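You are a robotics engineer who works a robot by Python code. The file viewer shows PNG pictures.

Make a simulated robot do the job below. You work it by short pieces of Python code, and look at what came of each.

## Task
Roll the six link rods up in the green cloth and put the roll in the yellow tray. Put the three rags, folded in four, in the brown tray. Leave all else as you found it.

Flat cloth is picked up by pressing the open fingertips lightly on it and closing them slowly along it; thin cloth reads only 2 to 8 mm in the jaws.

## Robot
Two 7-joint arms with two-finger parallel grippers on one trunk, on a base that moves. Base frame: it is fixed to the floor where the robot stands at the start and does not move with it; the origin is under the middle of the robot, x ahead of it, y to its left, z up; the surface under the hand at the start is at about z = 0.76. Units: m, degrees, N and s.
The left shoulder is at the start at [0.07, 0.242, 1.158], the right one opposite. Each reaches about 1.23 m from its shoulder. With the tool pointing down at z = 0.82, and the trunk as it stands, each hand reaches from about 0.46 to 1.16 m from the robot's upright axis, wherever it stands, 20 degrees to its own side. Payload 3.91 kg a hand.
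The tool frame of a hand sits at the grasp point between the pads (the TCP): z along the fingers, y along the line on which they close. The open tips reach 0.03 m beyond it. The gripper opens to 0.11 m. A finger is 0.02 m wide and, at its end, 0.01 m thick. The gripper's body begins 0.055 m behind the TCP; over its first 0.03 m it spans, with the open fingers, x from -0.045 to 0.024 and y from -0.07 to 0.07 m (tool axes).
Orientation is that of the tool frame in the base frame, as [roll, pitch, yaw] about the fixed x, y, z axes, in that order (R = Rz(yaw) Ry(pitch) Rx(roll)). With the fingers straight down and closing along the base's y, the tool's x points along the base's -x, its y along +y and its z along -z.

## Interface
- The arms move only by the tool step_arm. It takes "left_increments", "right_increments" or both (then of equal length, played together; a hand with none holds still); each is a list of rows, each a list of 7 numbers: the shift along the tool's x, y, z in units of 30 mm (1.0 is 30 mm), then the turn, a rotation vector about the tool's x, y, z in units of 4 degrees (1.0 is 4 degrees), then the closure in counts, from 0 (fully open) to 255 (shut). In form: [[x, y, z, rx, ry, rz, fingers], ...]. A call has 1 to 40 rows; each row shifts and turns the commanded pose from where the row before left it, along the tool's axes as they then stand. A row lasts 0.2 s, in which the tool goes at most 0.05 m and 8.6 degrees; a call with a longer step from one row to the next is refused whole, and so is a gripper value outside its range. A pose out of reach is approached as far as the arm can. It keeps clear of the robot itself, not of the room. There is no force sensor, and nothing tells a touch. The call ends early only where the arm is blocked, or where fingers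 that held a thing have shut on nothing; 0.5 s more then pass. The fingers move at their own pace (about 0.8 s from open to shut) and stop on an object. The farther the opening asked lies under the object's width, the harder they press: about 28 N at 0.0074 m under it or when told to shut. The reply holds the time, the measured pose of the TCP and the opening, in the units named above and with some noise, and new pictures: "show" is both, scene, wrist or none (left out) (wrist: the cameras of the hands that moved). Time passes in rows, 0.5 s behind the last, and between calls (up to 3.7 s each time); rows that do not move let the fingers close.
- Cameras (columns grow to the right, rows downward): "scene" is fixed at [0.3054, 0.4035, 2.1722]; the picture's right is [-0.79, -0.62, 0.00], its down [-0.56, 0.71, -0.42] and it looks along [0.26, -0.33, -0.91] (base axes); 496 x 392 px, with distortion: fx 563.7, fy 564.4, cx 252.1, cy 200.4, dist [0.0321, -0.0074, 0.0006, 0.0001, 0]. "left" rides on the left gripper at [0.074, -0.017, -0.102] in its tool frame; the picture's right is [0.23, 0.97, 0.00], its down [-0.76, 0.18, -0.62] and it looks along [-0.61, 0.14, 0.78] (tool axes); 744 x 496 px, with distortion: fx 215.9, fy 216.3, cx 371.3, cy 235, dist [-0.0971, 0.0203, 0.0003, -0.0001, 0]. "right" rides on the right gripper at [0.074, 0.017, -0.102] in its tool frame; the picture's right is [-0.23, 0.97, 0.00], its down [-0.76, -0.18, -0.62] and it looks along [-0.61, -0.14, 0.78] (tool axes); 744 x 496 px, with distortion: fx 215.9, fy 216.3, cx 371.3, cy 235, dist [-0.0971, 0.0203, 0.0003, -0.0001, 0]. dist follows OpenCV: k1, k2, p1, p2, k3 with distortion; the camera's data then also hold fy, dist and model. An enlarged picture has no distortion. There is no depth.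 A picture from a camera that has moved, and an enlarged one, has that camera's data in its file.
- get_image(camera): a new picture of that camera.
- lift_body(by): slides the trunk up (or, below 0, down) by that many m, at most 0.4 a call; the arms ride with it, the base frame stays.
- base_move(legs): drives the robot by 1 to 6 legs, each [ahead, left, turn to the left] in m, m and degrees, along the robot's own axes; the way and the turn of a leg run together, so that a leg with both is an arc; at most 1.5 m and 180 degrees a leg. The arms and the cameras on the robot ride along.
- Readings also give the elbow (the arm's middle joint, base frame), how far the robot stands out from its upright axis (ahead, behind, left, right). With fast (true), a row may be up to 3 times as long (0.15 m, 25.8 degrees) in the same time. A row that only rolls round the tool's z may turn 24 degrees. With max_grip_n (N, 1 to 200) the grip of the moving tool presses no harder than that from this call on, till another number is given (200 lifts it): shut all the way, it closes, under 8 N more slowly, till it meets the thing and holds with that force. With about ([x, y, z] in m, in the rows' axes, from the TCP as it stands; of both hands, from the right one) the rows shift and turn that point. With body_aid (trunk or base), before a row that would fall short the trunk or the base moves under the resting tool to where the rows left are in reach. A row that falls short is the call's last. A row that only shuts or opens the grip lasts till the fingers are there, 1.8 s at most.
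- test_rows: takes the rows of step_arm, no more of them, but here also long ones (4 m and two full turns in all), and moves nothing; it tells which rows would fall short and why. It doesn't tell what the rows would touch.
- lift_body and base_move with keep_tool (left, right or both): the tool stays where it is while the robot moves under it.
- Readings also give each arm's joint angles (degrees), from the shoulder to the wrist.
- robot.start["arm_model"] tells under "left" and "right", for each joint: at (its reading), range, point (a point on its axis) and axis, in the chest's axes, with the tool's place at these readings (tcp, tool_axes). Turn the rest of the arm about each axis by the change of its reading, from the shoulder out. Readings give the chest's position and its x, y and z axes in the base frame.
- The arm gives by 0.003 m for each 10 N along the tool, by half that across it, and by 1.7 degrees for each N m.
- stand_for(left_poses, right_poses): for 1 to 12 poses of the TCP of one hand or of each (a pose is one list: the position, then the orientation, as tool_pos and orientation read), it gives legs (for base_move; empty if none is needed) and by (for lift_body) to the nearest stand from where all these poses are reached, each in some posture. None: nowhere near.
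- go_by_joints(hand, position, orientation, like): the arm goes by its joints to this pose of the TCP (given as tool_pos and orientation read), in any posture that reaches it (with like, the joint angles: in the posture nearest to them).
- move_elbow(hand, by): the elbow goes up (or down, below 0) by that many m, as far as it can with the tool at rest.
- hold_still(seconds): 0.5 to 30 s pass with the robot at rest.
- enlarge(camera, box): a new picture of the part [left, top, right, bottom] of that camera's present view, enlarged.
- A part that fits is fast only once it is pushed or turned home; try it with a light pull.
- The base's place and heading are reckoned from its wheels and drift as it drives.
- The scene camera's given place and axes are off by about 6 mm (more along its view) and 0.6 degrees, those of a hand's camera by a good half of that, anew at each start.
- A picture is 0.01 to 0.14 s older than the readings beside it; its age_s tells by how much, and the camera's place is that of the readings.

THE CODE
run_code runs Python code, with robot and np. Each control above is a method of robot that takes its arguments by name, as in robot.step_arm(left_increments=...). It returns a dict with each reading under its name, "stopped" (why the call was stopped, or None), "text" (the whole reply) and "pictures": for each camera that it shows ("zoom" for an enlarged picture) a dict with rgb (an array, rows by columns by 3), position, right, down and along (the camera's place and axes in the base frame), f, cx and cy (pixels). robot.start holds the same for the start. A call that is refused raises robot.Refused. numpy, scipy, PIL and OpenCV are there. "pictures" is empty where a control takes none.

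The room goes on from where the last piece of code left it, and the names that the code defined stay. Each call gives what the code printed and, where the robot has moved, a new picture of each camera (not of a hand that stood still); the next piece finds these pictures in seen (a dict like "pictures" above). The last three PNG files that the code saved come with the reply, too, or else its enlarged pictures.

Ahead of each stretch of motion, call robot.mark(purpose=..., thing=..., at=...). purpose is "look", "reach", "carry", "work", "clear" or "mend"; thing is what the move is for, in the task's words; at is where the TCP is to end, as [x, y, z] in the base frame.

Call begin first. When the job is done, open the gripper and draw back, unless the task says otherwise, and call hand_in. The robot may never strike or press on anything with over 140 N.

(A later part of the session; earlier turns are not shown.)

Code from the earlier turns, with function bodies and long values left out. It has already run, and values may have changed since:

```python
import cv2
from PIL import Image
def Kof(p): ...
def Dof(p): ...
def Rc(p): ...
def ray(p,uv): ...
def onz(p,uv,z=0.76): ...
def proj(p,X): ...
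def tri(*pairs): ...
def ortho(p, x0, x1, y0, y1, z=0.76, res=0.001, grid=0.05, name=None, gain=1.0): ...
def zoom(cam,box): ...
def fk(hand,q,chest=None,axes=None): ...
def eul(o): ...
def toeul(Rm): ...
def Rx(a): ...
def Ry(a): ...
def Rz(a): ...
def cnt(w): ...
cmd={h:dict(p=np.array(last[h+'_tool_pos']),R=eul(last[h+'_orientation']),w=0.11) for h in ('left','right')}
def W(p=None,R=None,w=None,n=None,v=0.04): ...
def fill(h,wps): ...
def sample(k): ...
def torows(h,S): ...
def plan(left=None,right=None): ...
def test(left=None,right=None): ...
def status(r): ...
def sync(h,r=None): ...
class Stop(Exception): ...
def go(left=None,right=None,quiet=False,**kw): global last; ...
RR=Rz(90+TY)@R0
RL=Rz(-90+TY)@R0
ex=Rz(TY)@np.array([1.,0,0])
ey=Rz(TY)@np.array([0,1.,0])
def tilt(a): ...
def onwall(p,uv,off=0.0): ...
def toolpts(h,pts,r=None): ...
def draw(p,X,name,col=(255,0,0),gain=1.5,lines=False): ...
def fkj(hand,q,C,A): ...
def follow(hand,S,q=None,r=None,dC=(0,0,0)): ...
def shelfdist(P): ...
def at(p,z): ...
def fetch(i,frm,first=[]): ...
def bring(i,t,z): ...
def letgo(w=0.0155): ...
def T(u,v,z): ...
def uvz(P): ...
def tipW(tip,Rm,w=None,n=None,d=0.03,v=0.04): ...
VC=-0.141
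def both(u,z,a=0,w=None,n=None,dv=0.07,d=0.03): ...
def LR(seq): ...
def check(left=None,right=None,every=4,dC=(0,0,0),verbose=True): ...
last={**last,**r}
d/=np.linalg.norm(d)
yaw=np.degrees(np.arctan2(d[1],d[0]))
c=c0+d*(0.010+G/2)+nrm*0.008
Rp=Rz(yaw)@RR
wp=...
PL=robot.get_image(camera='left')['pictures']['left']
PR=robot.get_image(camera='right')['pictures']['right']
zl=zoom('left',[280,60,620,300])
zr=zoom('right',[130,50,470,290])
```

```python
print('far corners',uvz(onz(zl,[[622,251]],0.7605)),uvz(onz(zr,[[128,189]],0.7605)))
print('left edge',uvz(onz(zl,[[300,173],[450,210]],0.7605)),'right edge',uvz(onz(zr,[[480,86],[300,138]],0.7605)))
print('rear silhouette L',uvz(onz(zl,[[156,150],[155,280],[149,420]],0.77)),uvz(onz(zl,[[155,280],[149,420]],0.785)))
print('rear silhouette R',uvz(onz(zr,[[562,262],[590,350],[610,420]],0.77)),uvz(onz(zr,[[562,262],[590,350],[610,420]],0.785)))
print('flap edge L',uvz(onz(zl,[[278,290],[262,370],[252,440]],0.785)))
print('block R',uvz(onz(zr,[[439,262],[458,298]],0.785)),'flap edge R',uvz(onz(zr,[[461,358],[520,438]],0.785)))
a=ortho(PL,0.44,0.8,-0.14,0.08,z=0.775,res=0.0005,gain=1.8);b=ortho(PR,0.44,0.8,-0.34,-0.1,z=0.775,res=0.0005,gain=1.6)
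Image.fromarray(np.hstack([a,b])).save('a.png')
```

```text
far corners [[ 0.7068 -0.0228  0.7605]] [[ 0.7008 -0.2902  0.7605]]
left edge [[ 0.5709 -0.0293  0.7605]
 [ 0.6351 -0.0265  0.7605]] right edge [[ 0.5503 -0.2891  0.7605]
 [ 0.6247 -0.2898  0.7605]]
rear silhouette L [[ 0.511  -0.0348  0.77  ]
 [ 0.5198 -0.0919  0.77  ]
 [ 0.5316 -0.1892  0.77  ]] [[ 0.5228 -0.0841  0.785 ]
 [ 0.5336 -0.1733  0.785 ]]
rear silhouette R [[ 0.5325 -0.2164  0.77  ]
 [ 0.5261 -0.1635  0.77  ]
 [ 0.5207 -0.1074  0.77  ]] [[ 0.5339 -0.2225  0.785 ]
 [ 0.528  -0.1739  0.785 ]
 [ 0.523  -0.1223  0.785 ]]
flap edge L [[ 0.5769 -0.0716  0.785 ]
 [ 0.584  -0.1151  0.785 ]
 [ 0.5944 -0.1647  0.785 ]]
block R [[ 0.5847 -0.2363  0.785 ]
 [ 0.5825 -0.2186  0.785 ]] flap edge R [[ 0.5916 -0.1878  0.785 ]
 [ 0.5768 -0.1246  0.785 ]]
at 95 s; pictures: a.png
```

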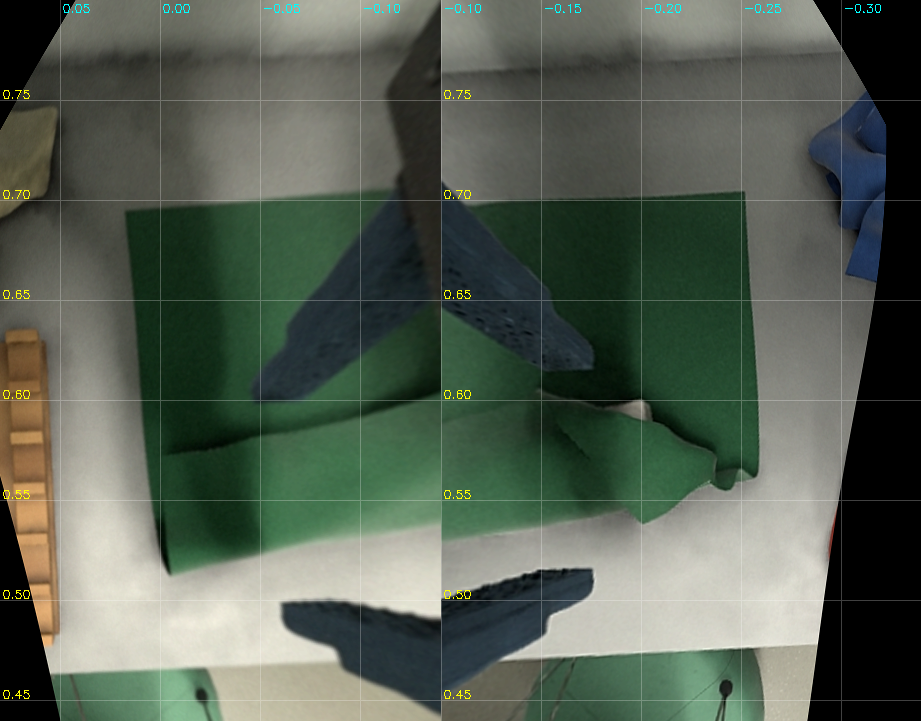

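```python
def pair(u,z,a=0,w=None,n=None,psi=0,vc=-0.156,dv=0.066,d=0.03,far=False):
    # (u,z): a point d beyond the TCP on the finger axis, or (far) on the inner face of the far finger
    Y=Rz(psi);out=[]
    for s,Rb in ((1,RL),(-1,RR)):
        Rm=Y@tilt(a)@Rb;P=T(u,vc,z)+s*dv*(Y@ey)
        if far: P=P-(w/2)*(Y@tilt(a)@ex)
        out.append(tipW(P,Rm,w,n,d))
    return tuple(out)
sync('left');sync('right')
robot.mark(purpose='work',thing='green cloth',at=T(0.55,-0.222,0.793).tolist())
seq=[pair(0.549,0.798,0,0.061,n=3,psi=6),pair(0.549,0.7635,0,0.061,n=4,psi=6)]
turn=[pair(0.545,0.785,20,0.03,n=4,psi=5,d=0.019),pair(0.532,0.792,42,0.03,n=4,psi=4,d=0.019),pair(0.515,0.797,62,0.03,n=4,psi=3,d=0.019)]
check(**LR(seq+turn),every=5)
r=go(**LR(seq),quiet=True)
zl=zoom('left',[280,90,520,290]);
r=go(**LR([pair(0.551,0.7635,0,0.028,n=5,psi=6),pair(0.551,0.7635,0,0.028,n=2,psi=6)]),max_grip_n=10)
zl=zoom('left',[280,90,520,290]);zr=zoom('right',[220,90,460,290])
```

```text
left rows 19 shelf 0.030@0 wall 0.033@18 table 0.010@18 maxerr 0.000
   0 [ 0.552 -0.05   0.84 ] el [0.543 0.45  0.995] wr [ 0.575 -0.048  1.028] q [ 70.  27. -84. 119.  80. -95.   6.] e 0.000 sh 0.030 wall 0.146
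   5 [ 0.546 -0.06   0.798] el [0.54  0.44  0.977] wr [ 0.546 -0.06   0.988] q [ 69.  26. -88. 120.  69. -93.  12.] e 0.000 sh 0.071 wall 0.152
   10 [ 0.55  -0.059  0.803] el [0.532 0.443 0.96 ] wr [ 0.614 -0.05   0.981] q [ 66.  26. -83. 113.  88. -93.   4.] e 0.000 sh 0.077 wall 0.119
   15 [ 0.542 -0.059  0.806] el [0.519 0.431 0.922] wr [ 0.68  -0.042  0.936] q [ 61.  25. -79. 103. 111. -98.  -3.] e 0.000 sh 0.122 wall 0.053
   18 [ 0.532 -0.06   0.806] el [0.508 0.421 0.896] wr [ 0.699 -0.041  0.895] q [  58.   23.  -78.   98.  123. -102.   -4.] e 0.000 sh 0.154 wall 0.033
right rows 19 shelf 0.026@0 wall 0.026@18 table 0.010@18 maxerr 0.000
   0 [ 0.569 -0.187  0.843] el [ 0.409 -0.657  1.049] wr [ 0.58  -0.186  1.033] q [ 72.  53. -85. 128.  79. -90. -21.] e 0.000 sh 0.026 wall 0.143
   5 [ 0.567 -0.19   0.797] el [ 0.399 -0.66   1.032] wr [ 0.567 -0.19   0.987] q [ 69.  54. -88. 128.  71. -86. -25.] e 0.000 sh 0.071 wall 0.148
   10 [ 0.569 -0.19   0.803] el [ 0.428 -0.635  1.03 ] wr [ 0.633 -0.18   0.981] q [ 70.  50. -87. 119.  90. -95. -28.] e 0.000 sh 0.061 wall 0.107
   15 [ 0.558 -0.19   0.806] el [ 0.452 -0.604  1.013] wr [ 0.696 -0.173  0.936] q [  69.   45.  -88.  109.  112. -107.  -29.] e 0.000 sh 0.078 wall 0.044
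   18 [ 0.547 -0.191  0.806] el [ 0.458 -0.591  0.997] wr [ 0.713 -0.173  0.895] q [  68.   43.  -90.  104.  123. -113.  -27.] e 0.000 sh 0.098 wall 0.026
left [0.5476, -0.0592, 0.794] err mm [-0.7  0.6  0.5] deg 0.3 w 0.0364 elbow [0.538, 0.443, 0.974] q [68.2, 25.7, -88.1, 120.5, 68.8, -93.1, 12.7]
right [0.5691, -0.1899, 0.794] err mm [-0.3  0.3  0.5] deg 0.3 w 0.0479 elbow [0.395, -0.658, 1.033] q [68.4, 53.9, -87.0, 128.2, 70.7, -86.7, -24.8]
t 100.3 stopped None chest [0.0101, -0.0022, 1.1586]
at 100 s; pictures: scene, right, left, 143_zoom.png, 145_zoom.png, 146_zoom.png
```

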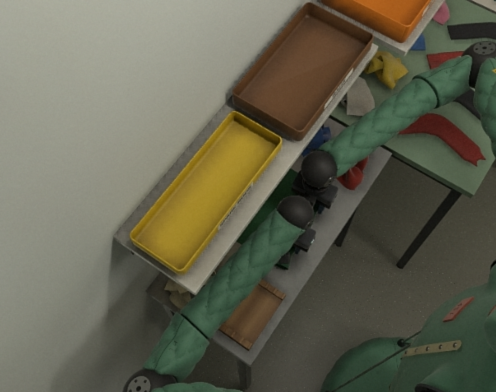

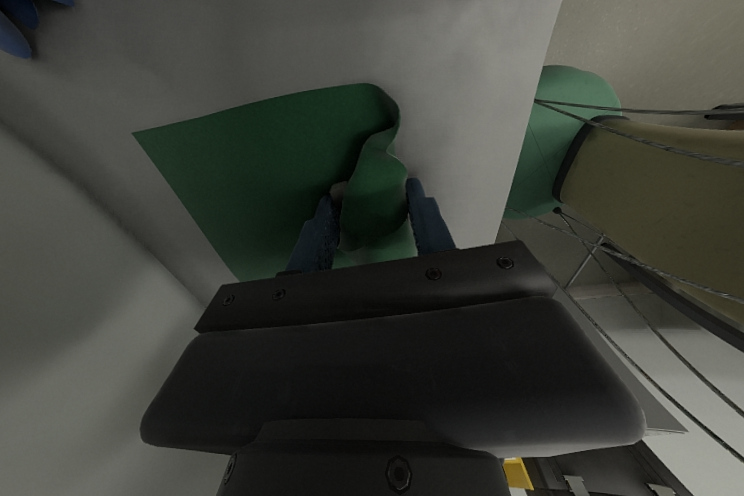

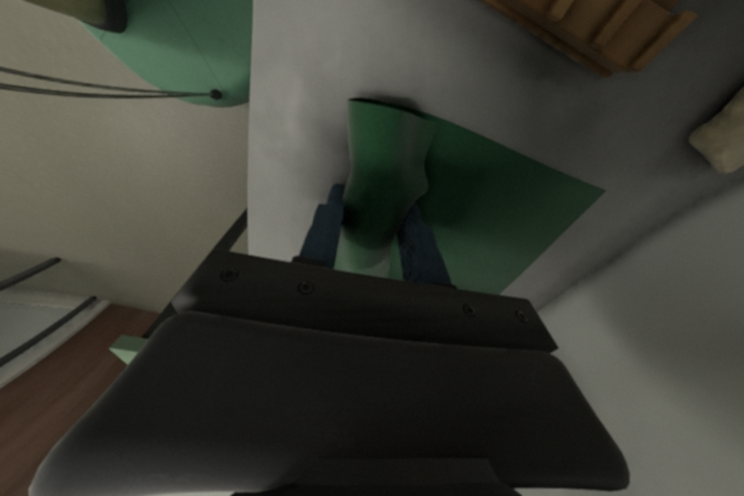

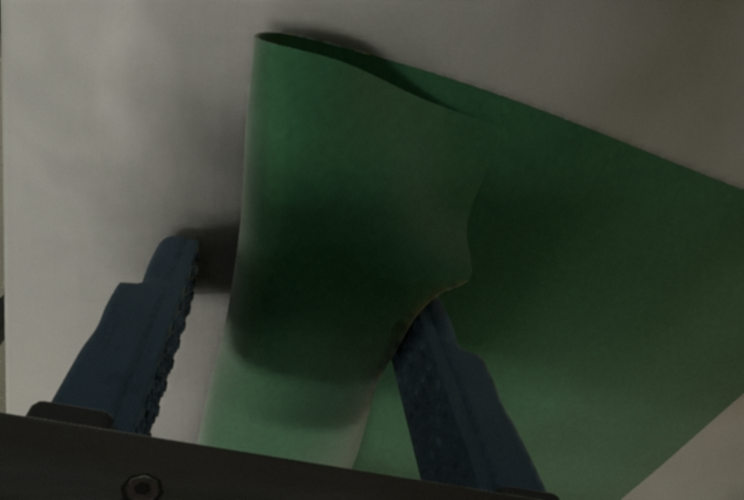

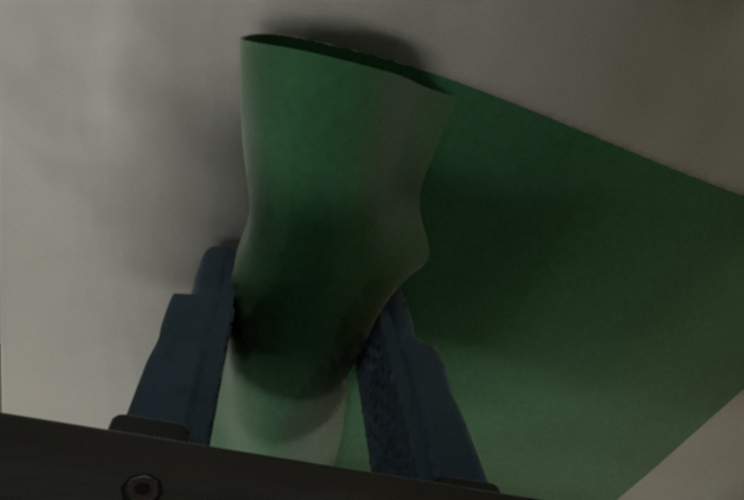

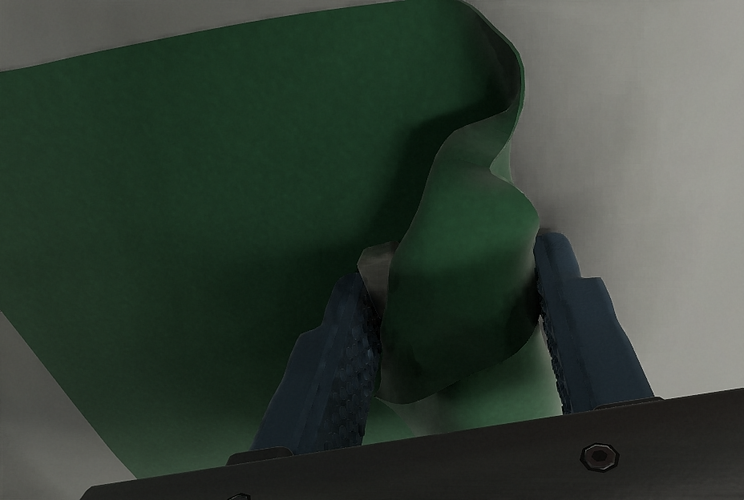

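```python
turn=[pair(0.547,0.786,18,0.028,n=4,psi=5.5,d=0.019),pair(0.534,0.794,41,0.028,n=4,psi=4.5,d=0.019),pair(0.517,0.798,62,0.028,n=4,psi=3.5,d=0.019)]
r=go(**LR(turn))
zl=zoom('left',[280,90,520,290]);zr=zoom('right',[220,90,460,290]);zs=zoom('scene',[242,178,352,298])
```

```text
left [0.5338, -0.0593, 0.8076] err mm [-0.1  0.1  0.7] deg 0.2 w 0.036 elbow [0.506, 0.427, 0.894] q [57.8, 23.7, -77.5, 99.8, 122.3, -101.3, -2.7]
right [0.5492, -0.1908, 0.8072] err mm [-0.1 -0.3  0.3] deg 0.4 w 0.0479 elbow [0.48, -0.585, 1.068] q [78.7, 43.0, -103.7, 105.4, 127.6, -106.5, -31.8]
t 106.9 stopped None chest [0.012, -0.0017, 1.1585]
at 107 s; pictures: scene, right, left, 149_zoom.png, 150_zoom.png, 151_zoom.png
```

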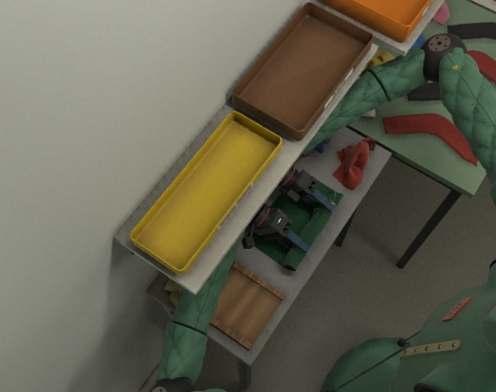

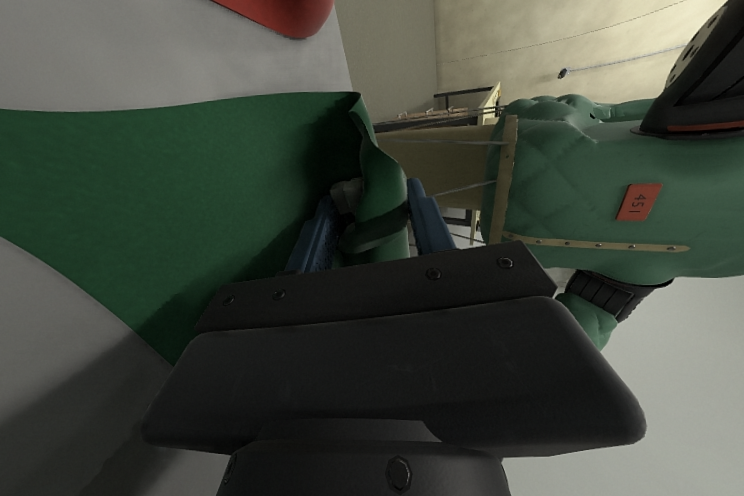

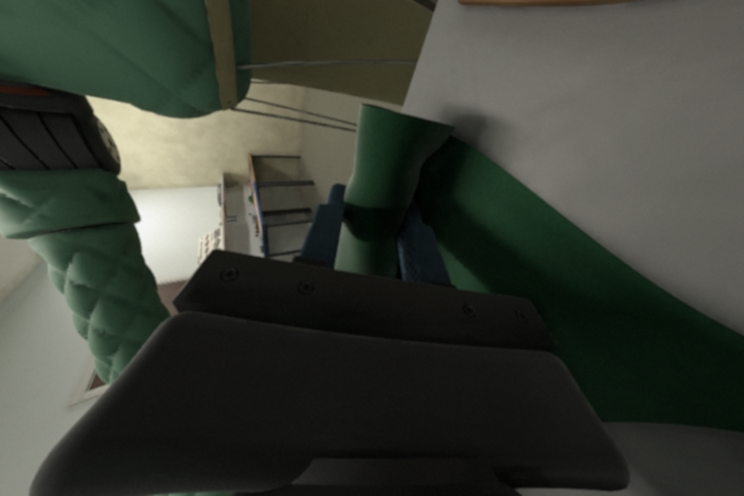

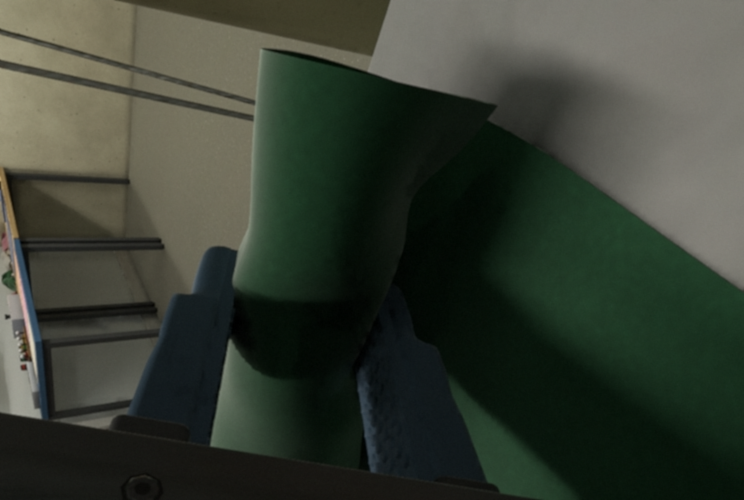

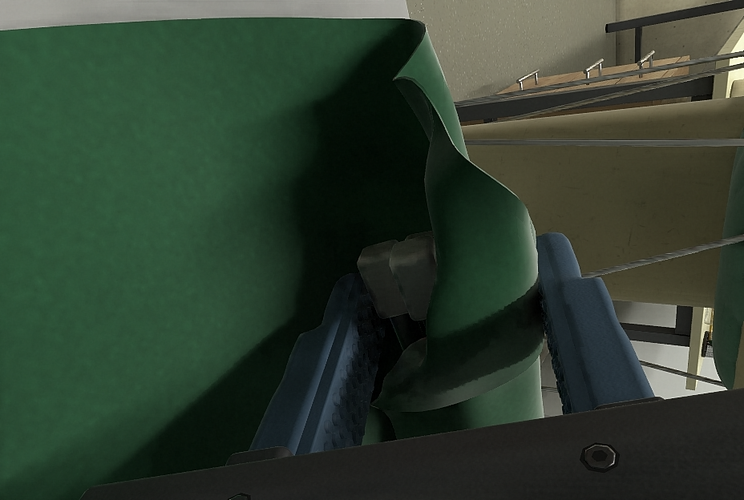

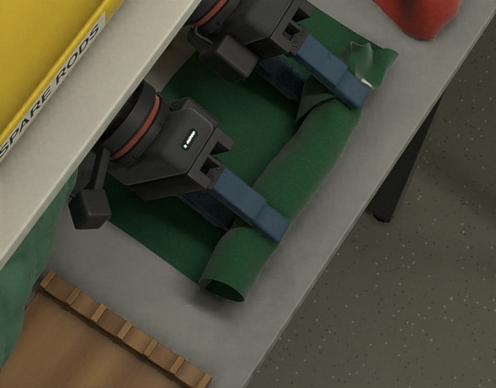

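```python
cmd['left']['w']=0.034;cmd['right']['w']=0.044
seq=[pair(0.519,0.772,61,0.062,n=3,psi=3.5,far=True),pair(0.548,0.772,52,0.075,n=4,psi=3.5,far=True),pair(0.565,0.785,20,0.085,n=5,psi=3.5,far=True)]
check(**LR(seq),verbose=False)
r=go(**LR(seq))
PL=robot.get_image(camera='left')['pictures']['left'];PR=robot.get_image(camera='right')['pictures']['right']
zl=zoom('left',[280,70,560,290]);zr=zoom('right',[190,70,470,290]);zs=zoom('scene',[242,178,352,298])
```

```text
left rows 12 shelf 0.052@11 wall 0.033@5 table 0.014@0 maxerr 0.000
right rows 12 shelf 0.020@9 wall 0.025@5 table 0.014@0 maxerr 0.000
left [0.535, -0.0621, 0.8282] err mm [-0.7  0.   0.5] deg 0.2 w 0.0833 elbow [0.536, 0.444, 0.969] q [67.3, 25.7, -82.4, 116.0, 89.8, -94.3, 6.3]
right [0.5505, -0.1929, 0.8285] err mm [-0.6  0.3  0.8] deg 0.1 w 0.0859 elbow [0.432, -0.643, 1.111] q [83.6, 51.5, -100.2, 123.6, 95.9, -87.7, -25.1]
t 114.1 stopped None chest [0.0108, -0.0021, 1.1579]
at 114 s; pictures: scene, right, left, 156_zoom.png, 157_zoom.png, 158_zoom.png
```

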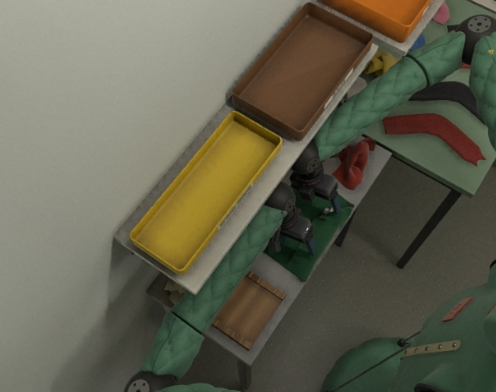

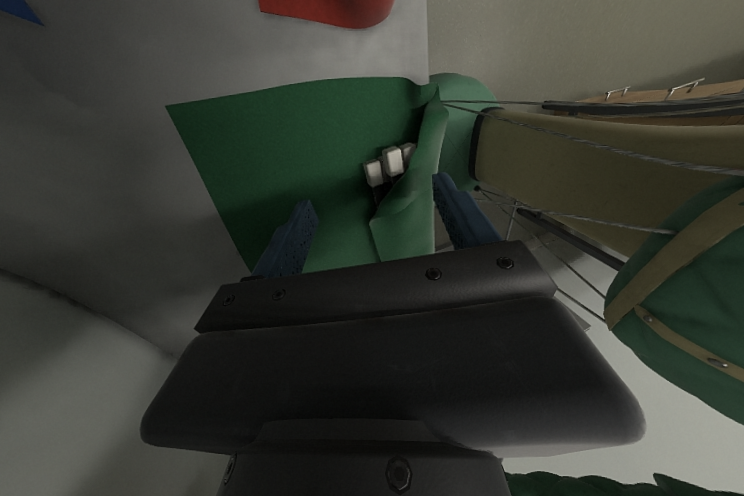

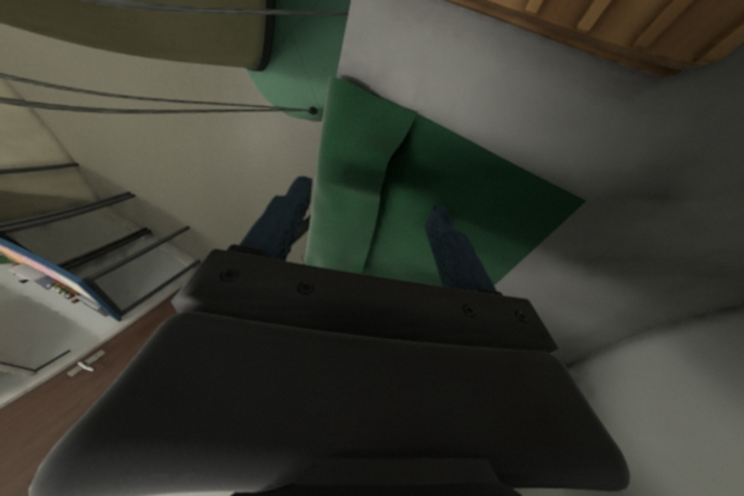

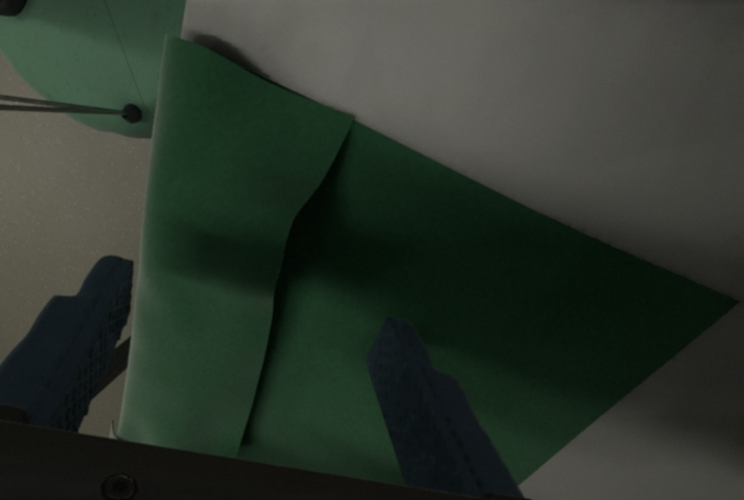

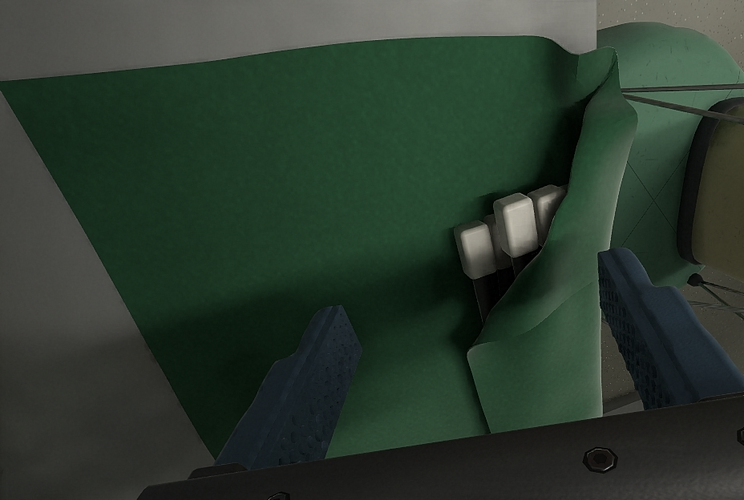

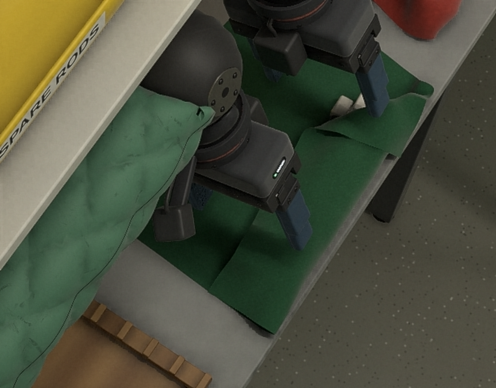

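```python
print('far corners',uvz(onz(PL,[[585,200]],0.7605)),uvz(onz(PR,[[165,105]],0.7605)))
print('rear L',uvz(onz(zl,[[166,37],[140,240],[120,430]],0.772)),'flap edge L',uvz(onz(zl,[[354,116],[285,245],[240,455]],0.772)))
print('rear R',uvz(onz(zr,[[636,115],[603,270],[602,410]],0.772)),'flap edge R',uvz(onz(zr,[[470,350],[486,432]],0.775)))
print('blocks R low',uvz(onz(zr,[[477,250],[552,205]],0.773)),'high',uvz(onz(zr,[[520,228]],0.785)))
print('table edge',uvz(onz(zl,[[185,10]])),uvz(onz(zr,[[597,15]])))
S1=robot.get_image(camera='scene')['pictures']['scene']
a=ortho(PL,0.42,0.72,-0.14,0.08,z=0.772,res=0.0005,gain=1.8);b=ortho(PR,0.42,0.72,-0.34,-0.1,z=0.772,res=0.0005,gain=1.6)
Image.fromarray(np.hstack([a,b])).save('a.png')
ortho(zs,0.42,0.72,-0.32,0.08,z=0.772,res=0.0005,gain=1.8,name='b.png')
zr2=zoom('right',[345,120,445,240]);Image.fromarray(np.clip(zr2['rgb']*1.7,0,255).astype(np.uint8)).save('c.png')
```

```text
far corners [[ 0.6555 -0.0423  0.7605]] [[ 0.6294 -0.309   0.7605]]
rear L [[ 0.4589 -0.0326  0.772 ]
 [ 0.459  -0.1023  0.772 ]
 [ 0.4619 -0.2195  0.772 ]] flap edge L [[ 0.5245 -0.0336  0.772 ]
 [ 0.5175 -0.0795  0.772 ]
 [ 0.5318 -0.1935  0.772 ]]
rear R [[ 0.4443 -0.2641  0.772 ]
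 [ 0.4576 -0.2066  0.772 ]
 [ 0.4574 -0.1228  0.772 ]] flap edge R [[ 0.5247 -0.1916  0.775 ]
 [ 0.5253 -0.1421  0.775 ]]
blocks R low [[ 0.5135 -0.2328  0.773 ]
 [ 0.4809 -0.2412  0.773 ]] high [[ 0.5001 -0.2408  0.785 ]]
table edge [[ 0.4579 -0.0248  0.76  ]] [[ 0.4531 -0.2955  0.76  ]]
at 114 s; pictures: a.png, b.png, c.png
```

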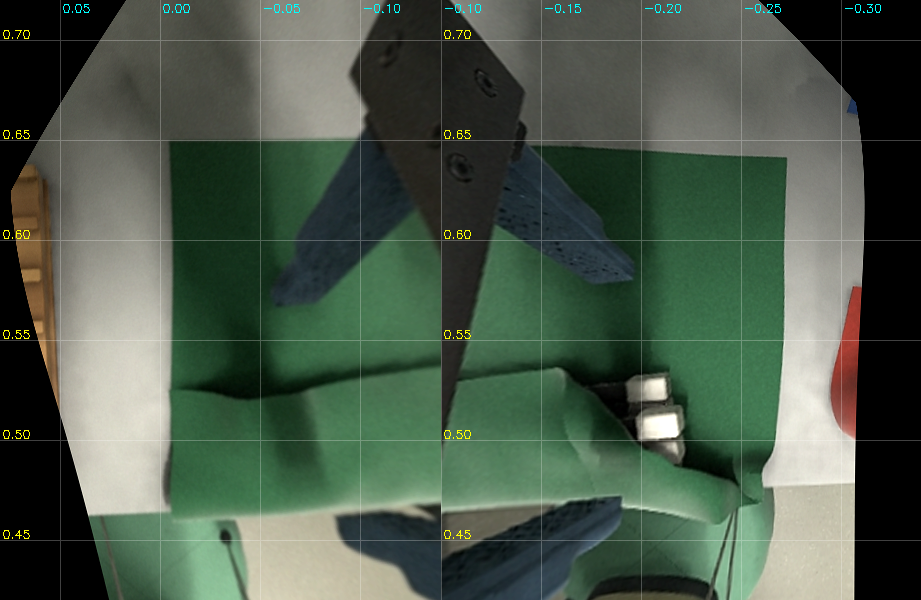

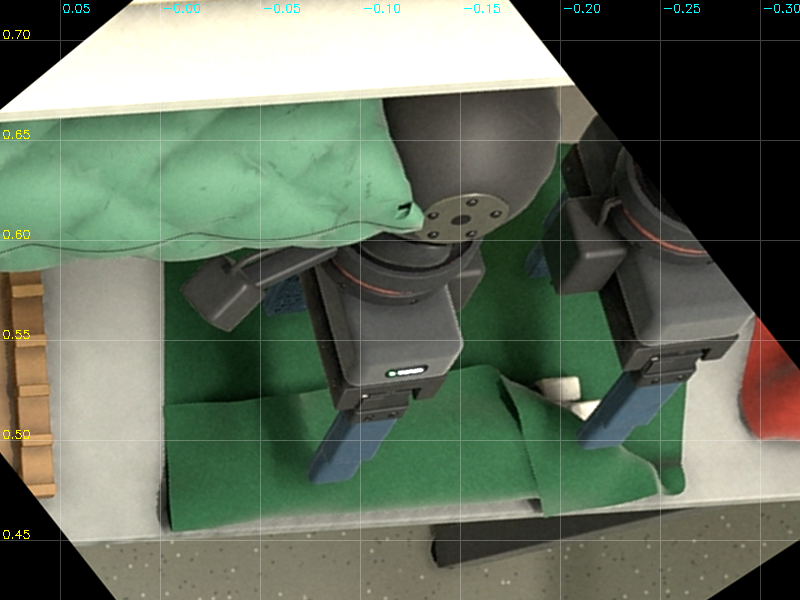

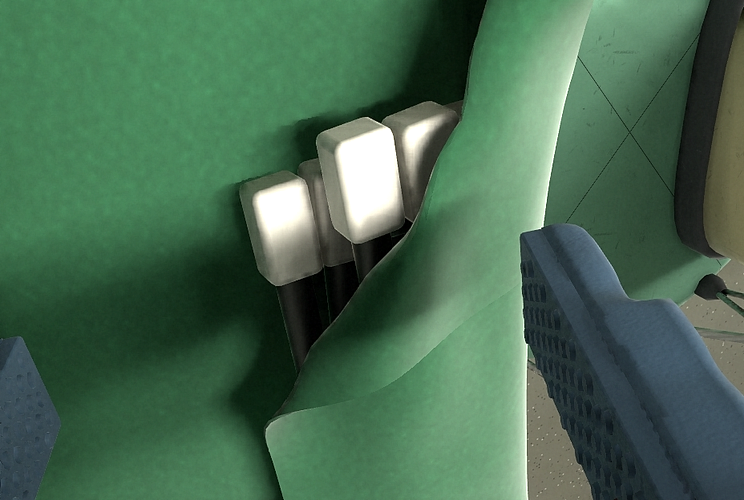

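```python
zs=zoom('scene',[305,195,365,245]);Image.fromarray(np.clip(zs['rgb']*2.0,0,255).astype(np.uint8)).save('a.png')
zr=zoom('right',[380,70,480,260]);Image.fromarray(np.clip(zr['rgb']*1.7,0,255).astype(np.uint8)).save('b.png')
zl=zoom('left',[280,220,400,290]);Image.fromarray(np.clip(zl['rgb']*1.7,0,255).astype(np.uint8)).save('c.png')
```

```text
at 114 s; pictures: a.png, b.png, c.png
```

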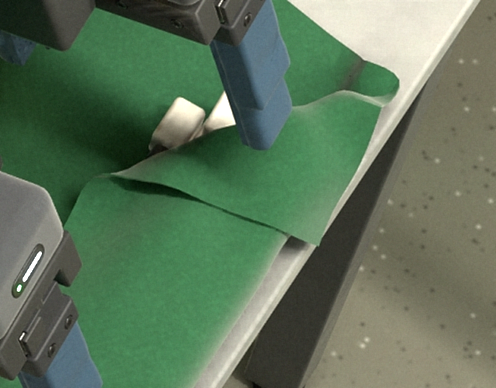

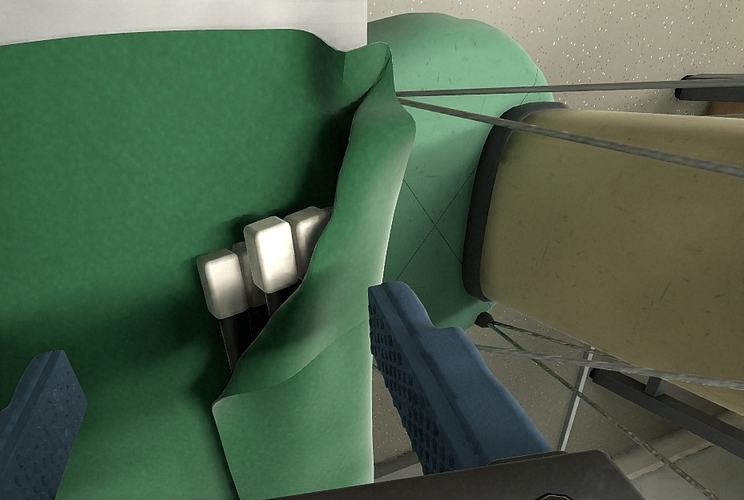

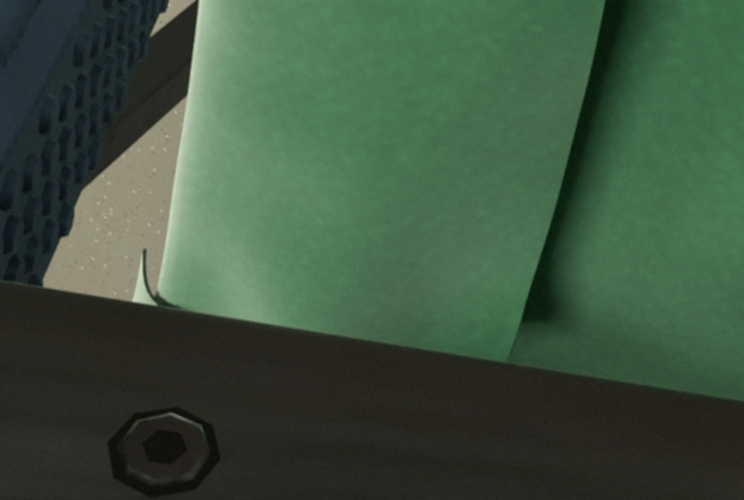

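```python
X,e=tri((zs,[318,246]),(zl,[144,249]));print('corner',uvz(X),e)
X,e=tri((zs,[283,231]),(zl,[158,303]));print('edge over fold',uvz(X),e)
X,e=tri((zs,[381,104]),(zr,[416,122]));print('side',uvz(X),e)
X,e=tri((zs,[100,175]),(zr,[213,403]));print('crease end',uvz(X),e)
X,e=tri((zs,[176,122]),(zr,[223,286]));print('block',uvz(X),e)
print('table edge in scene',uvz(onz(zs,[[330,235],[250,350]])))
```

```text
corner [ 0.4515 -0.2219  0.7646] [0.0018, 0.0018]
edge over fold [ 0.4637 -0.2136  0.7804] [0.0029, 0.0029]
side [ 0.4571 -0.2678  0.79  ] [0.0004, 0.0004]
crease end [ 0.5254 -0.1942  0.7774] [0.0011, 0.0011]
block [ 0.5138 -0.2306  0.7694] [0.0008, 0.0008]
table edge in scene [[ 0.4492 -0.2285  0.76  ]
 [ 0.4497 -0.1761  0.76  ]]
at 114 s; pictures: none, as the robot has not moved
```

```python
def nearW(u,v,z,a,w,n=None,Rb=None):
    Rm=tilt(a)@(RR if Rb is None else Rb)
    return tipW(T(u,v,z)+(w/2)*(tilt(a)@ex),Rm,w,n)
sync('right');sync('left')
wp=[nearW(0.455,-0.228,0.805,-10,0.05,n=5),nearW(0.437,-0.232,0.775,-35,0.034,n=5),nearW(0.441,-0.232,0.757,-40,0.034,n=2)]
check(right=wp,every=3)
r=test(right=wp)
```

```text
right rows 12 shelf 0.031@0 wall 0.159@0 table 0.110@0 maxerr 0.076
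   0 [ 0.536 -0.195  0.833] el [ 0.424 -0.656  1.11 ] wr [ 0.581 -0.19   1.018] q [  84.   53. -100.  127.   91.  -85.  -22.] e 0.000 sh 0.031 wall 0.159
   3 [ 0.497 -0.2    0.839] el [ 0.388 -0.685  1.111] wr [ 0.484 -0.2    1.028] q [  83.   58. -102.  139.   70.  -81.  -10.] e 0.000 sh 0.082 wall 0.225
   6 [ 0.465 -0.204  0.832] el [ 0.456 -0.605  1.292] wr [ 0.441 -0.203  0.993] q [ 114.   44. -144.  143.   47.  -58.   17.] e 0.044 sh 0.096 wall 0.276
   9 [ 0.446 -0.207  0.809] el [ 0.473 -0.608  1.209] wr [ 0.399 -0.206  0.921] q [ 102.   44. -144.  143.   19.  -69.   28.] e 0.076 sh 0.079 wall 0.278
   11 [ 0.447 -0.207  0.791] el [ 0.473 -0.611  1.172] wr [ 0.376 -0.207  0.892] q [  97.   45. -144.  143.   10.  -75.   31.] e 0.068 sh 0.077 wall 0.278
12 rows: right hand would fall short: row 6, 7, 8, 9, 10, 11, 12 (row 6: joint 4 at its end (1 is at the shoulder); short by 0.006 m and 2.0 degrees; the last pose is in reach with the trunk moved by 0.1 m; with body_aid the robot looks for a place from which the rows are in reach)
at 114 s; pictures: scene
```

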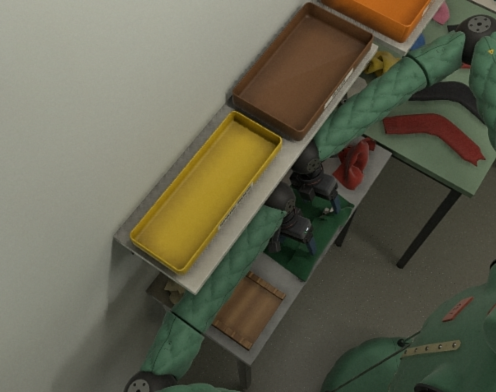

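```python
PLb=robot.get_image(camera='left')['pictures']['left'];PRb=robot.get_image(camera='right')['pictures']['right']
robot.mark(purpose='reach',thing='green cloth',at=T(0.455,-0.232,0.79).tolist())
r=robot.base_move(legs=[[-0.22,0,0]],keep_tool='both');last={**last,**r};print(r['text'])
PL=robot.get_image(camera='left')['pictures']['left'];PR=robot.get_image(camera='right')['pictures']['right']
def shift_est(Pa,Pb,box,z=0.765):
    a=ortho(Pa,*box,z=z,res=0.0005,grid=0).astype(np.float32).mean(2);b=ortho(Pb,*box,z=z,res=0.0005,grid=0).astype(np.float32).mean(2)
    a=cv2.GaussianBlur(a,(0,0),2);b=cv2.GaussianBlur(b,(0,0),2)
    M=np.eye(2,3,dtype=np.float32);cc,M=cv2.findTransformECC(a,b,M,cv2.MOTION_TRANSLATION,(3,100,1e-6))
    return np.array([-M[1,2],-M[0,2]])*0.0005,cc
print('drift L',shift_est(PLb,PL,(0.48,0.68,-0.02,0.09)),'R',shift_est(PRb,PR,(0.49,0.68,-0.33,-0.22)))
```

```text
time: 119.2
left_tool_pos: [0.5348, -0.0636, 0.8274]
left_orientation: [-160.1, 0.2, 96.5]
left_width: 0.0833
left_joint angles: [69.0, 23.9, -80.8, 104.3, 91.0, -96.1, -3.5]
left_elbow: [0.452, 0.427, 0.982]
right_tool_pos: [0.55, -0.1952, 0.8284]
right_orientation: [159.8, 0.2, -83.5]
right_width: 0.0859
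right_joint angles: [84.8, 46.9, -99.6, 111.0, 98.4, -89.4, -33.3]
right_elbow: [0.365, -0.614, 1.117]
trunk travel left (down, up): [-0.604, 0.336]
robot x, y, heading: [-0.0928, 0.0003, -0.2]
stands out: [0.78, 0.27, 0.5, 0.7]
chest position: [-0.0852, -0.0021, 1.1577]
chest axes: [[0.9999, -0.003, -0.0102], [0.003, 1.0, 0.0018], [0.0102, -0.0018, 0.9999]]
stopped in leg 1: the robot was blocked (the scanner: something stands in the base's way); the commanded pose is now the measured one
drift L (array([ 0.0002, -0.0016], dtype=float32), 0.9900565464769342) R (array([-0.0004, -0.0016], dtype=float32), 0.9919463736096288)
at 119 s; pictures: scene
```

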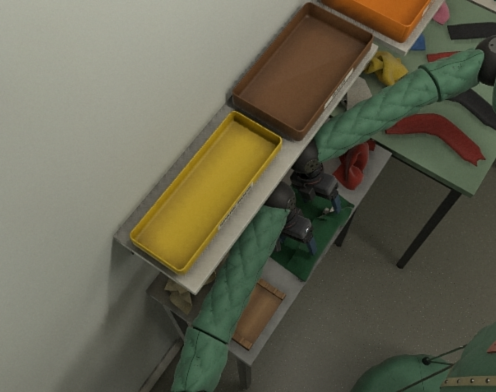

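```python
sync('right');sync('left')
for a in (-40,-35):
    wp=[nearW(0.455,-0.229,0.805,-10,0.05,n=5),nearW(0.437,-0.2335,0.775,a+5,0.034,n=5),nearW(0.441,-0.2335,0.757,a,0.034,n=2)]
    check(right=wp,every=30)
    r=test(right=wp)
zb=zoom('left',[0,0,330,330]);zb=zoom('right',[430,30,744,330])
```

```text
right rows 12 shelf 0.035@0 wall 0.159@0 table 0.110@0 maxerr 0.000
   0 [ 0.535 -0.197  0.833] el [ 0.358 -0.629  1.116] wr [ 0.582 -0.192  1.018] q [  85.   48. -100.  115.   94.  -86.  -30.] e 0.000 sh 0.035 wall 0.159
   11 [ 0.447 -0.209  0.791] el [ 0.262 -0.696  1.061] wr [ 0.325 -0.216  0.936] q [  74.   60. -108.  141.   18.  -76.    3.] e 0.000 sh 0.247 wall 0.323
12 rows: every row is in reach
right rows 12 shelf 0.035@0 wall 0.159@0 table 0.110@0 maxerr 0.000
   0 [ 0.535 -0.197  0.833] el [ 0.358 -0.629  1.116] wr [ 0.581 -0.192  1.018] q [  85.   49. -100.  115.   93.  -86.  -30.] e 0.000 sh 0.035 wall 0.159
   11 [ 0.45  -0.209  0.791] el [ 0.268 -0.695  1.069] wr [ 0.341 -0.215  0.947] q [  76.   59. -107.  140.   26.  -76.    0.] e 0.000 sh 0.240 wall 0.312
12 rows: every row is in reach
at 119 s; pictures: scene, 175_zoom.png, 176_zoom.png
```

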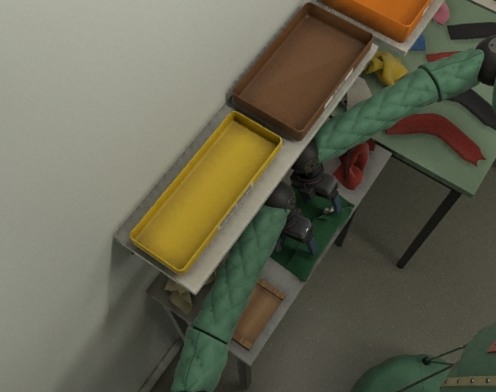

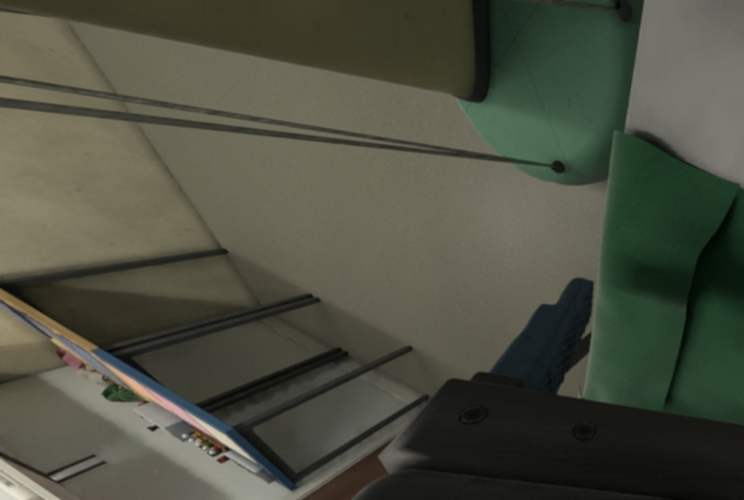

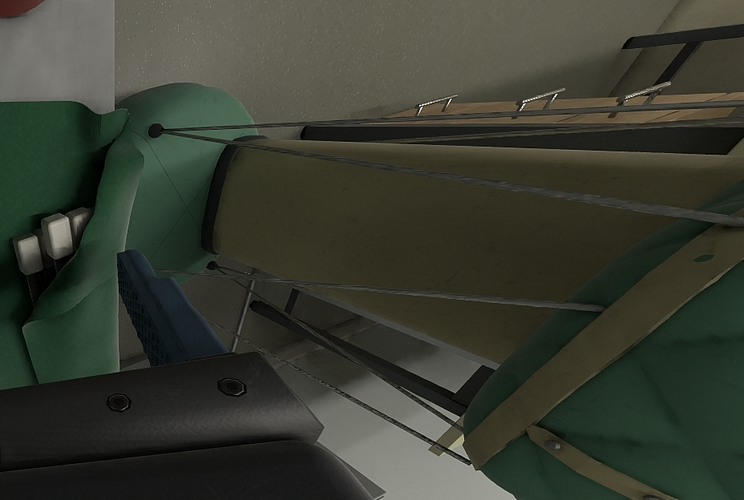

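```python
robot.mark(purpose='mend',thing='green cloth',at=T(0.44,-0.2335,0.79).tolist())
wp=[nearW(0.455,-0.229,0.805,-10,0.05,n=5),nearW(0.437,-0.2335,0.775,-35,0.034,n=5),nearW(0.441,-0.2335,0.757,-40,0.034,n=2)]
r=go(right=wp)
zr=zoom('right',[300,110,450,250]);Image.fromarray(np.clip(zr['rgb']*1.6,0,255).astype(np.uint8)).save('a.png')
zl=zoom('left',[250,200,370,290]);Image.fromarray(np.clip(zl['rgb']*1.6,0,255).astype(np.uint8)).save('b.png')
```

```text
left [0.5348, -0.0637, 0.8275] err mm [ 0.  -0.1  0.1] deg 0.0 w 0.0833 elbow [0.452, 0.427, 0.982] q [69.0, 23.9, -80.7, 104.1, 91.0, -96.1, -3.7]
right [0.4474, -0.2089, 0.7907] err mm [ 0.3 -0.  -0.2] deg 0.1 w 0.0467 elbow [0.256, -0.695, 1.064] q [73.9, 60.1, -107.6, 142.2, 18.1, -76.6, 2.8]
t 122.0 stopped None chest [-0.0868, -0.0028, 1.1576]
at 122 s; pictures: scene, right, a.png, b.png
```

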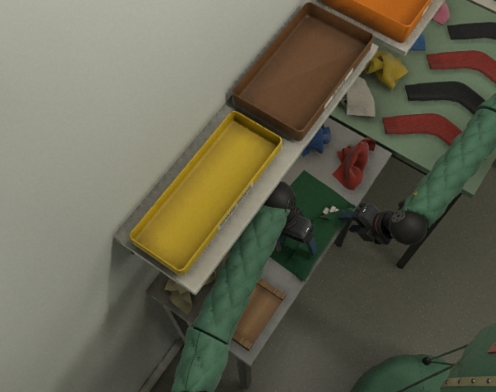

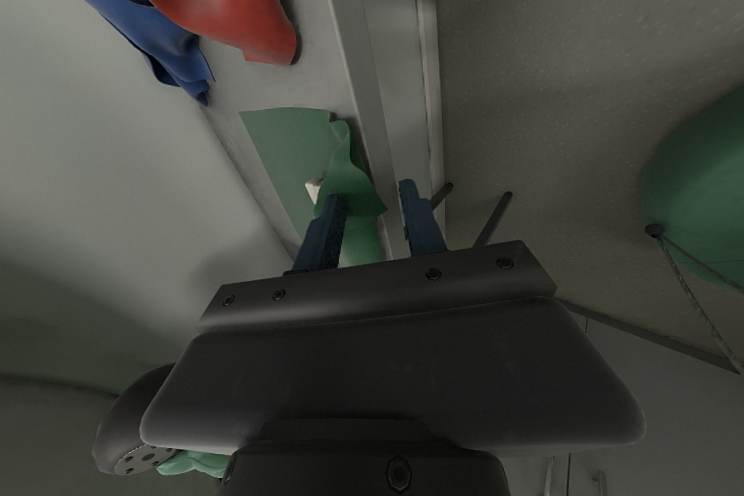

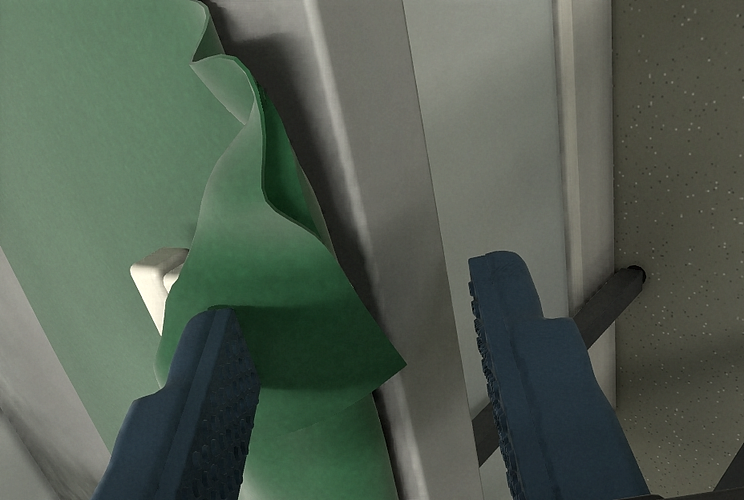

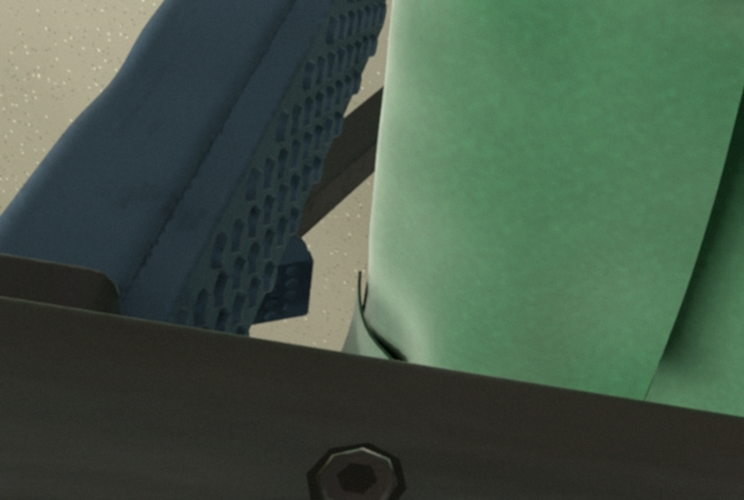

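```python
X,e=tri((zr,[405,364]),(zl,[359,270]));print('corner',uvz(X),e)
print('near tip',uvz(toolpts('right',[[0.01,0.0467/2,0.03],[-0.01,0.0467/2,0.03],[0,-0.0467/2,0.03]])))
print(proj(zr,toolpts('right',[[0.01,0.0467/2,0.03],[-0.01,0.0467/2,0.03],[0.01,-0.0467/2,0.03]])))
print(proj(zl,toolpts('right',[[0.01,0.0467/2,0.03],[-0.01,0.0467/2,0.03],[0.01,-0.0467/2,0.03]])))
print('table edge',uvz(onz(zr,[[345,170],[410,470]],0.759)))
```

```text
corner [ 0.4529 -0.2196  0.7575] [0.0009, 0.0009]
near tip [[ 0.4364 -0.2435  0.7527]
 [ 0.4364 -0.2235  0.7527]
 [ 0.4722 -0.2335  0.7827]]
[[467.7232 266.4329]
 [480.9851 353.5743]
 [237.0349 315.9583]]
[[305.035  300.6985]
 [310.2936 243.2166]
 [362.224  449.7251]]
table edge [[ 0.4563 -0.2642  0.759 ]
 [ 0.4589 -0.1875  0.759 ]]
at 122 s; pictures: none, as the robot has not moved
```

```python
sync('right');cmd['right']['w']=0.0467
wp=[nearW(0.440,-0.231,0.754,-40,0.066,n=3),nearW(0.4545,-0.229,0.753,-40,0.066,n=3),nearW(0.4555,-0.229,0.766,-40,0.06,n=3),nearW(0.459,-0.229,0.778,-40,0.04,n=3)]
r=go(right=wp,max_grip_n=20)
zr=zoom('right',[300,110,450,250]);Image.fromarray(np.clip(zr['rgb']*1.6,0,255).astype(np.uint8)).save('a.png')
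zl=zoom('left',[250,200,370,290]);Image.fromarray(np.clip(zl['rgb']*1.6,0,255).astype(np.uint8)).save('b.png')
```

```text
left [0.5348, -0.0636, 0.8274] err mm [0. 0. 0.] deg 0.0 w 0.0833 elbow [0.452, 0.427, 0.982] q [69.0, 23.9, -80.7, 104.1, 91.0, -96.1, -3.7]
right [0.4672, -0.2031, 0.8136] err mm [ 0.1  0.1 -0.2] deg 0.2 w 0.0398 elbow [0.265, -0.691, 1.073] q [75.7, 59.4, -105.1, 141.6, 22.1, -77.1, 1.3]
t 125.3 stopped None chest [-0.0867, -0.0026, 1.1575]
at 125 s; pictures: scene, right, a.png, b.png
```

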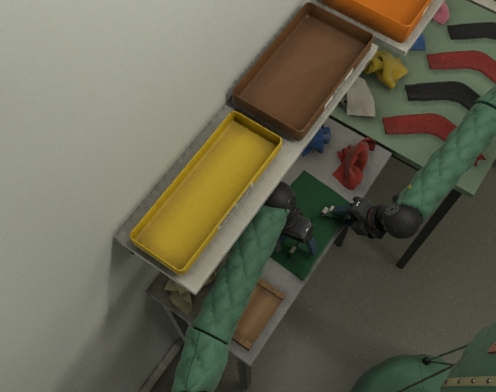

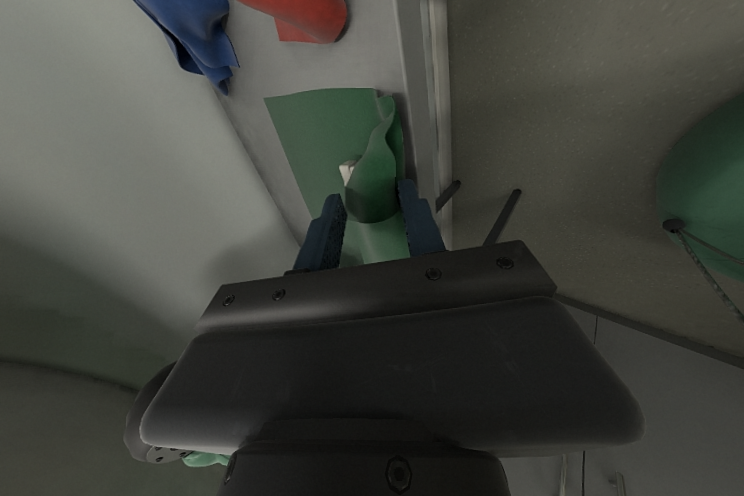

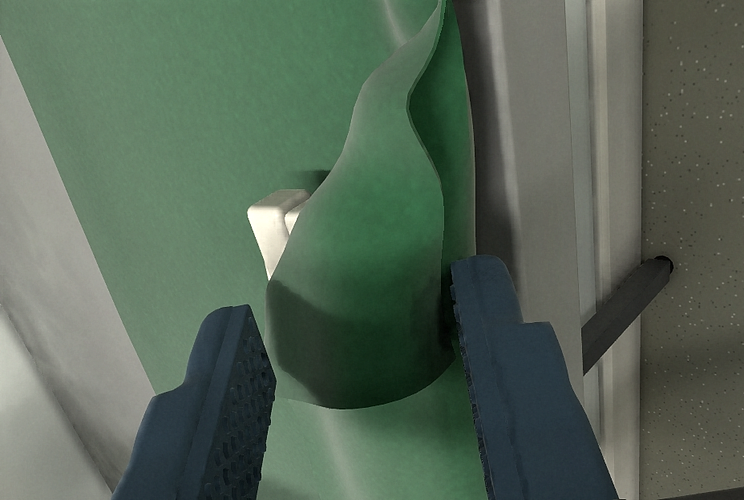

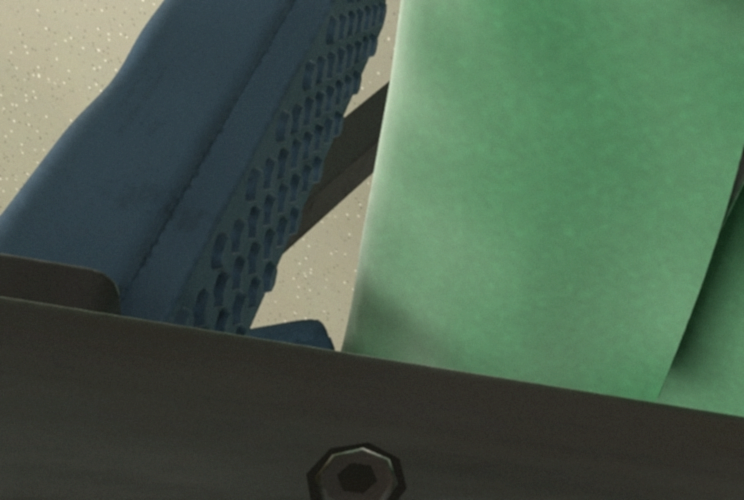

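```python
wp=[nearW(0.462,-0.229,0.785,-40,0.02,n=3),nearW(0.464,-0.229,0.789,-40,0.0,n=3),W(n=1)]
try: r=go(right=wp)
except Stop as s: print(s);cmd['right']['w']=0
zr=zoom('right',[300,110,450,250]);Image.fromarray(np.clip(zr['rgb']*1.6,0,255).astype(np.uint8)).save('a.png')
zs=zoom('scene',[305,190,365,240]);Image.fromarray(np.clip(zs['rgb']*2.0,0,255).astype(np.uint8)).save('b.png')
```

```text
left [0.5347, -0.0636, 0.8274] err mm [-0.1  0.   0. ] deg 0.0 w 0.0833 elbow [0.452, 0.427, 0.982] q [69.0, 23.9, -80.7, 104.1, 91.0, -96.1, -3.7]
right [0.4568, -0.2041, 0.8122] err mm [-0.  -0.3  0.2] deg 0.3 w 0.002 elbow [0.26, -0.694, 1.071] q [75.1, 59.9, -105.3, 142.6, 21.3, -77.2, 1.4]
t 127.5 stopped None chest [-0.0868, -0.0027, 1.1575]
at 128 s; pictures: scene, right, a.png, b.png
```

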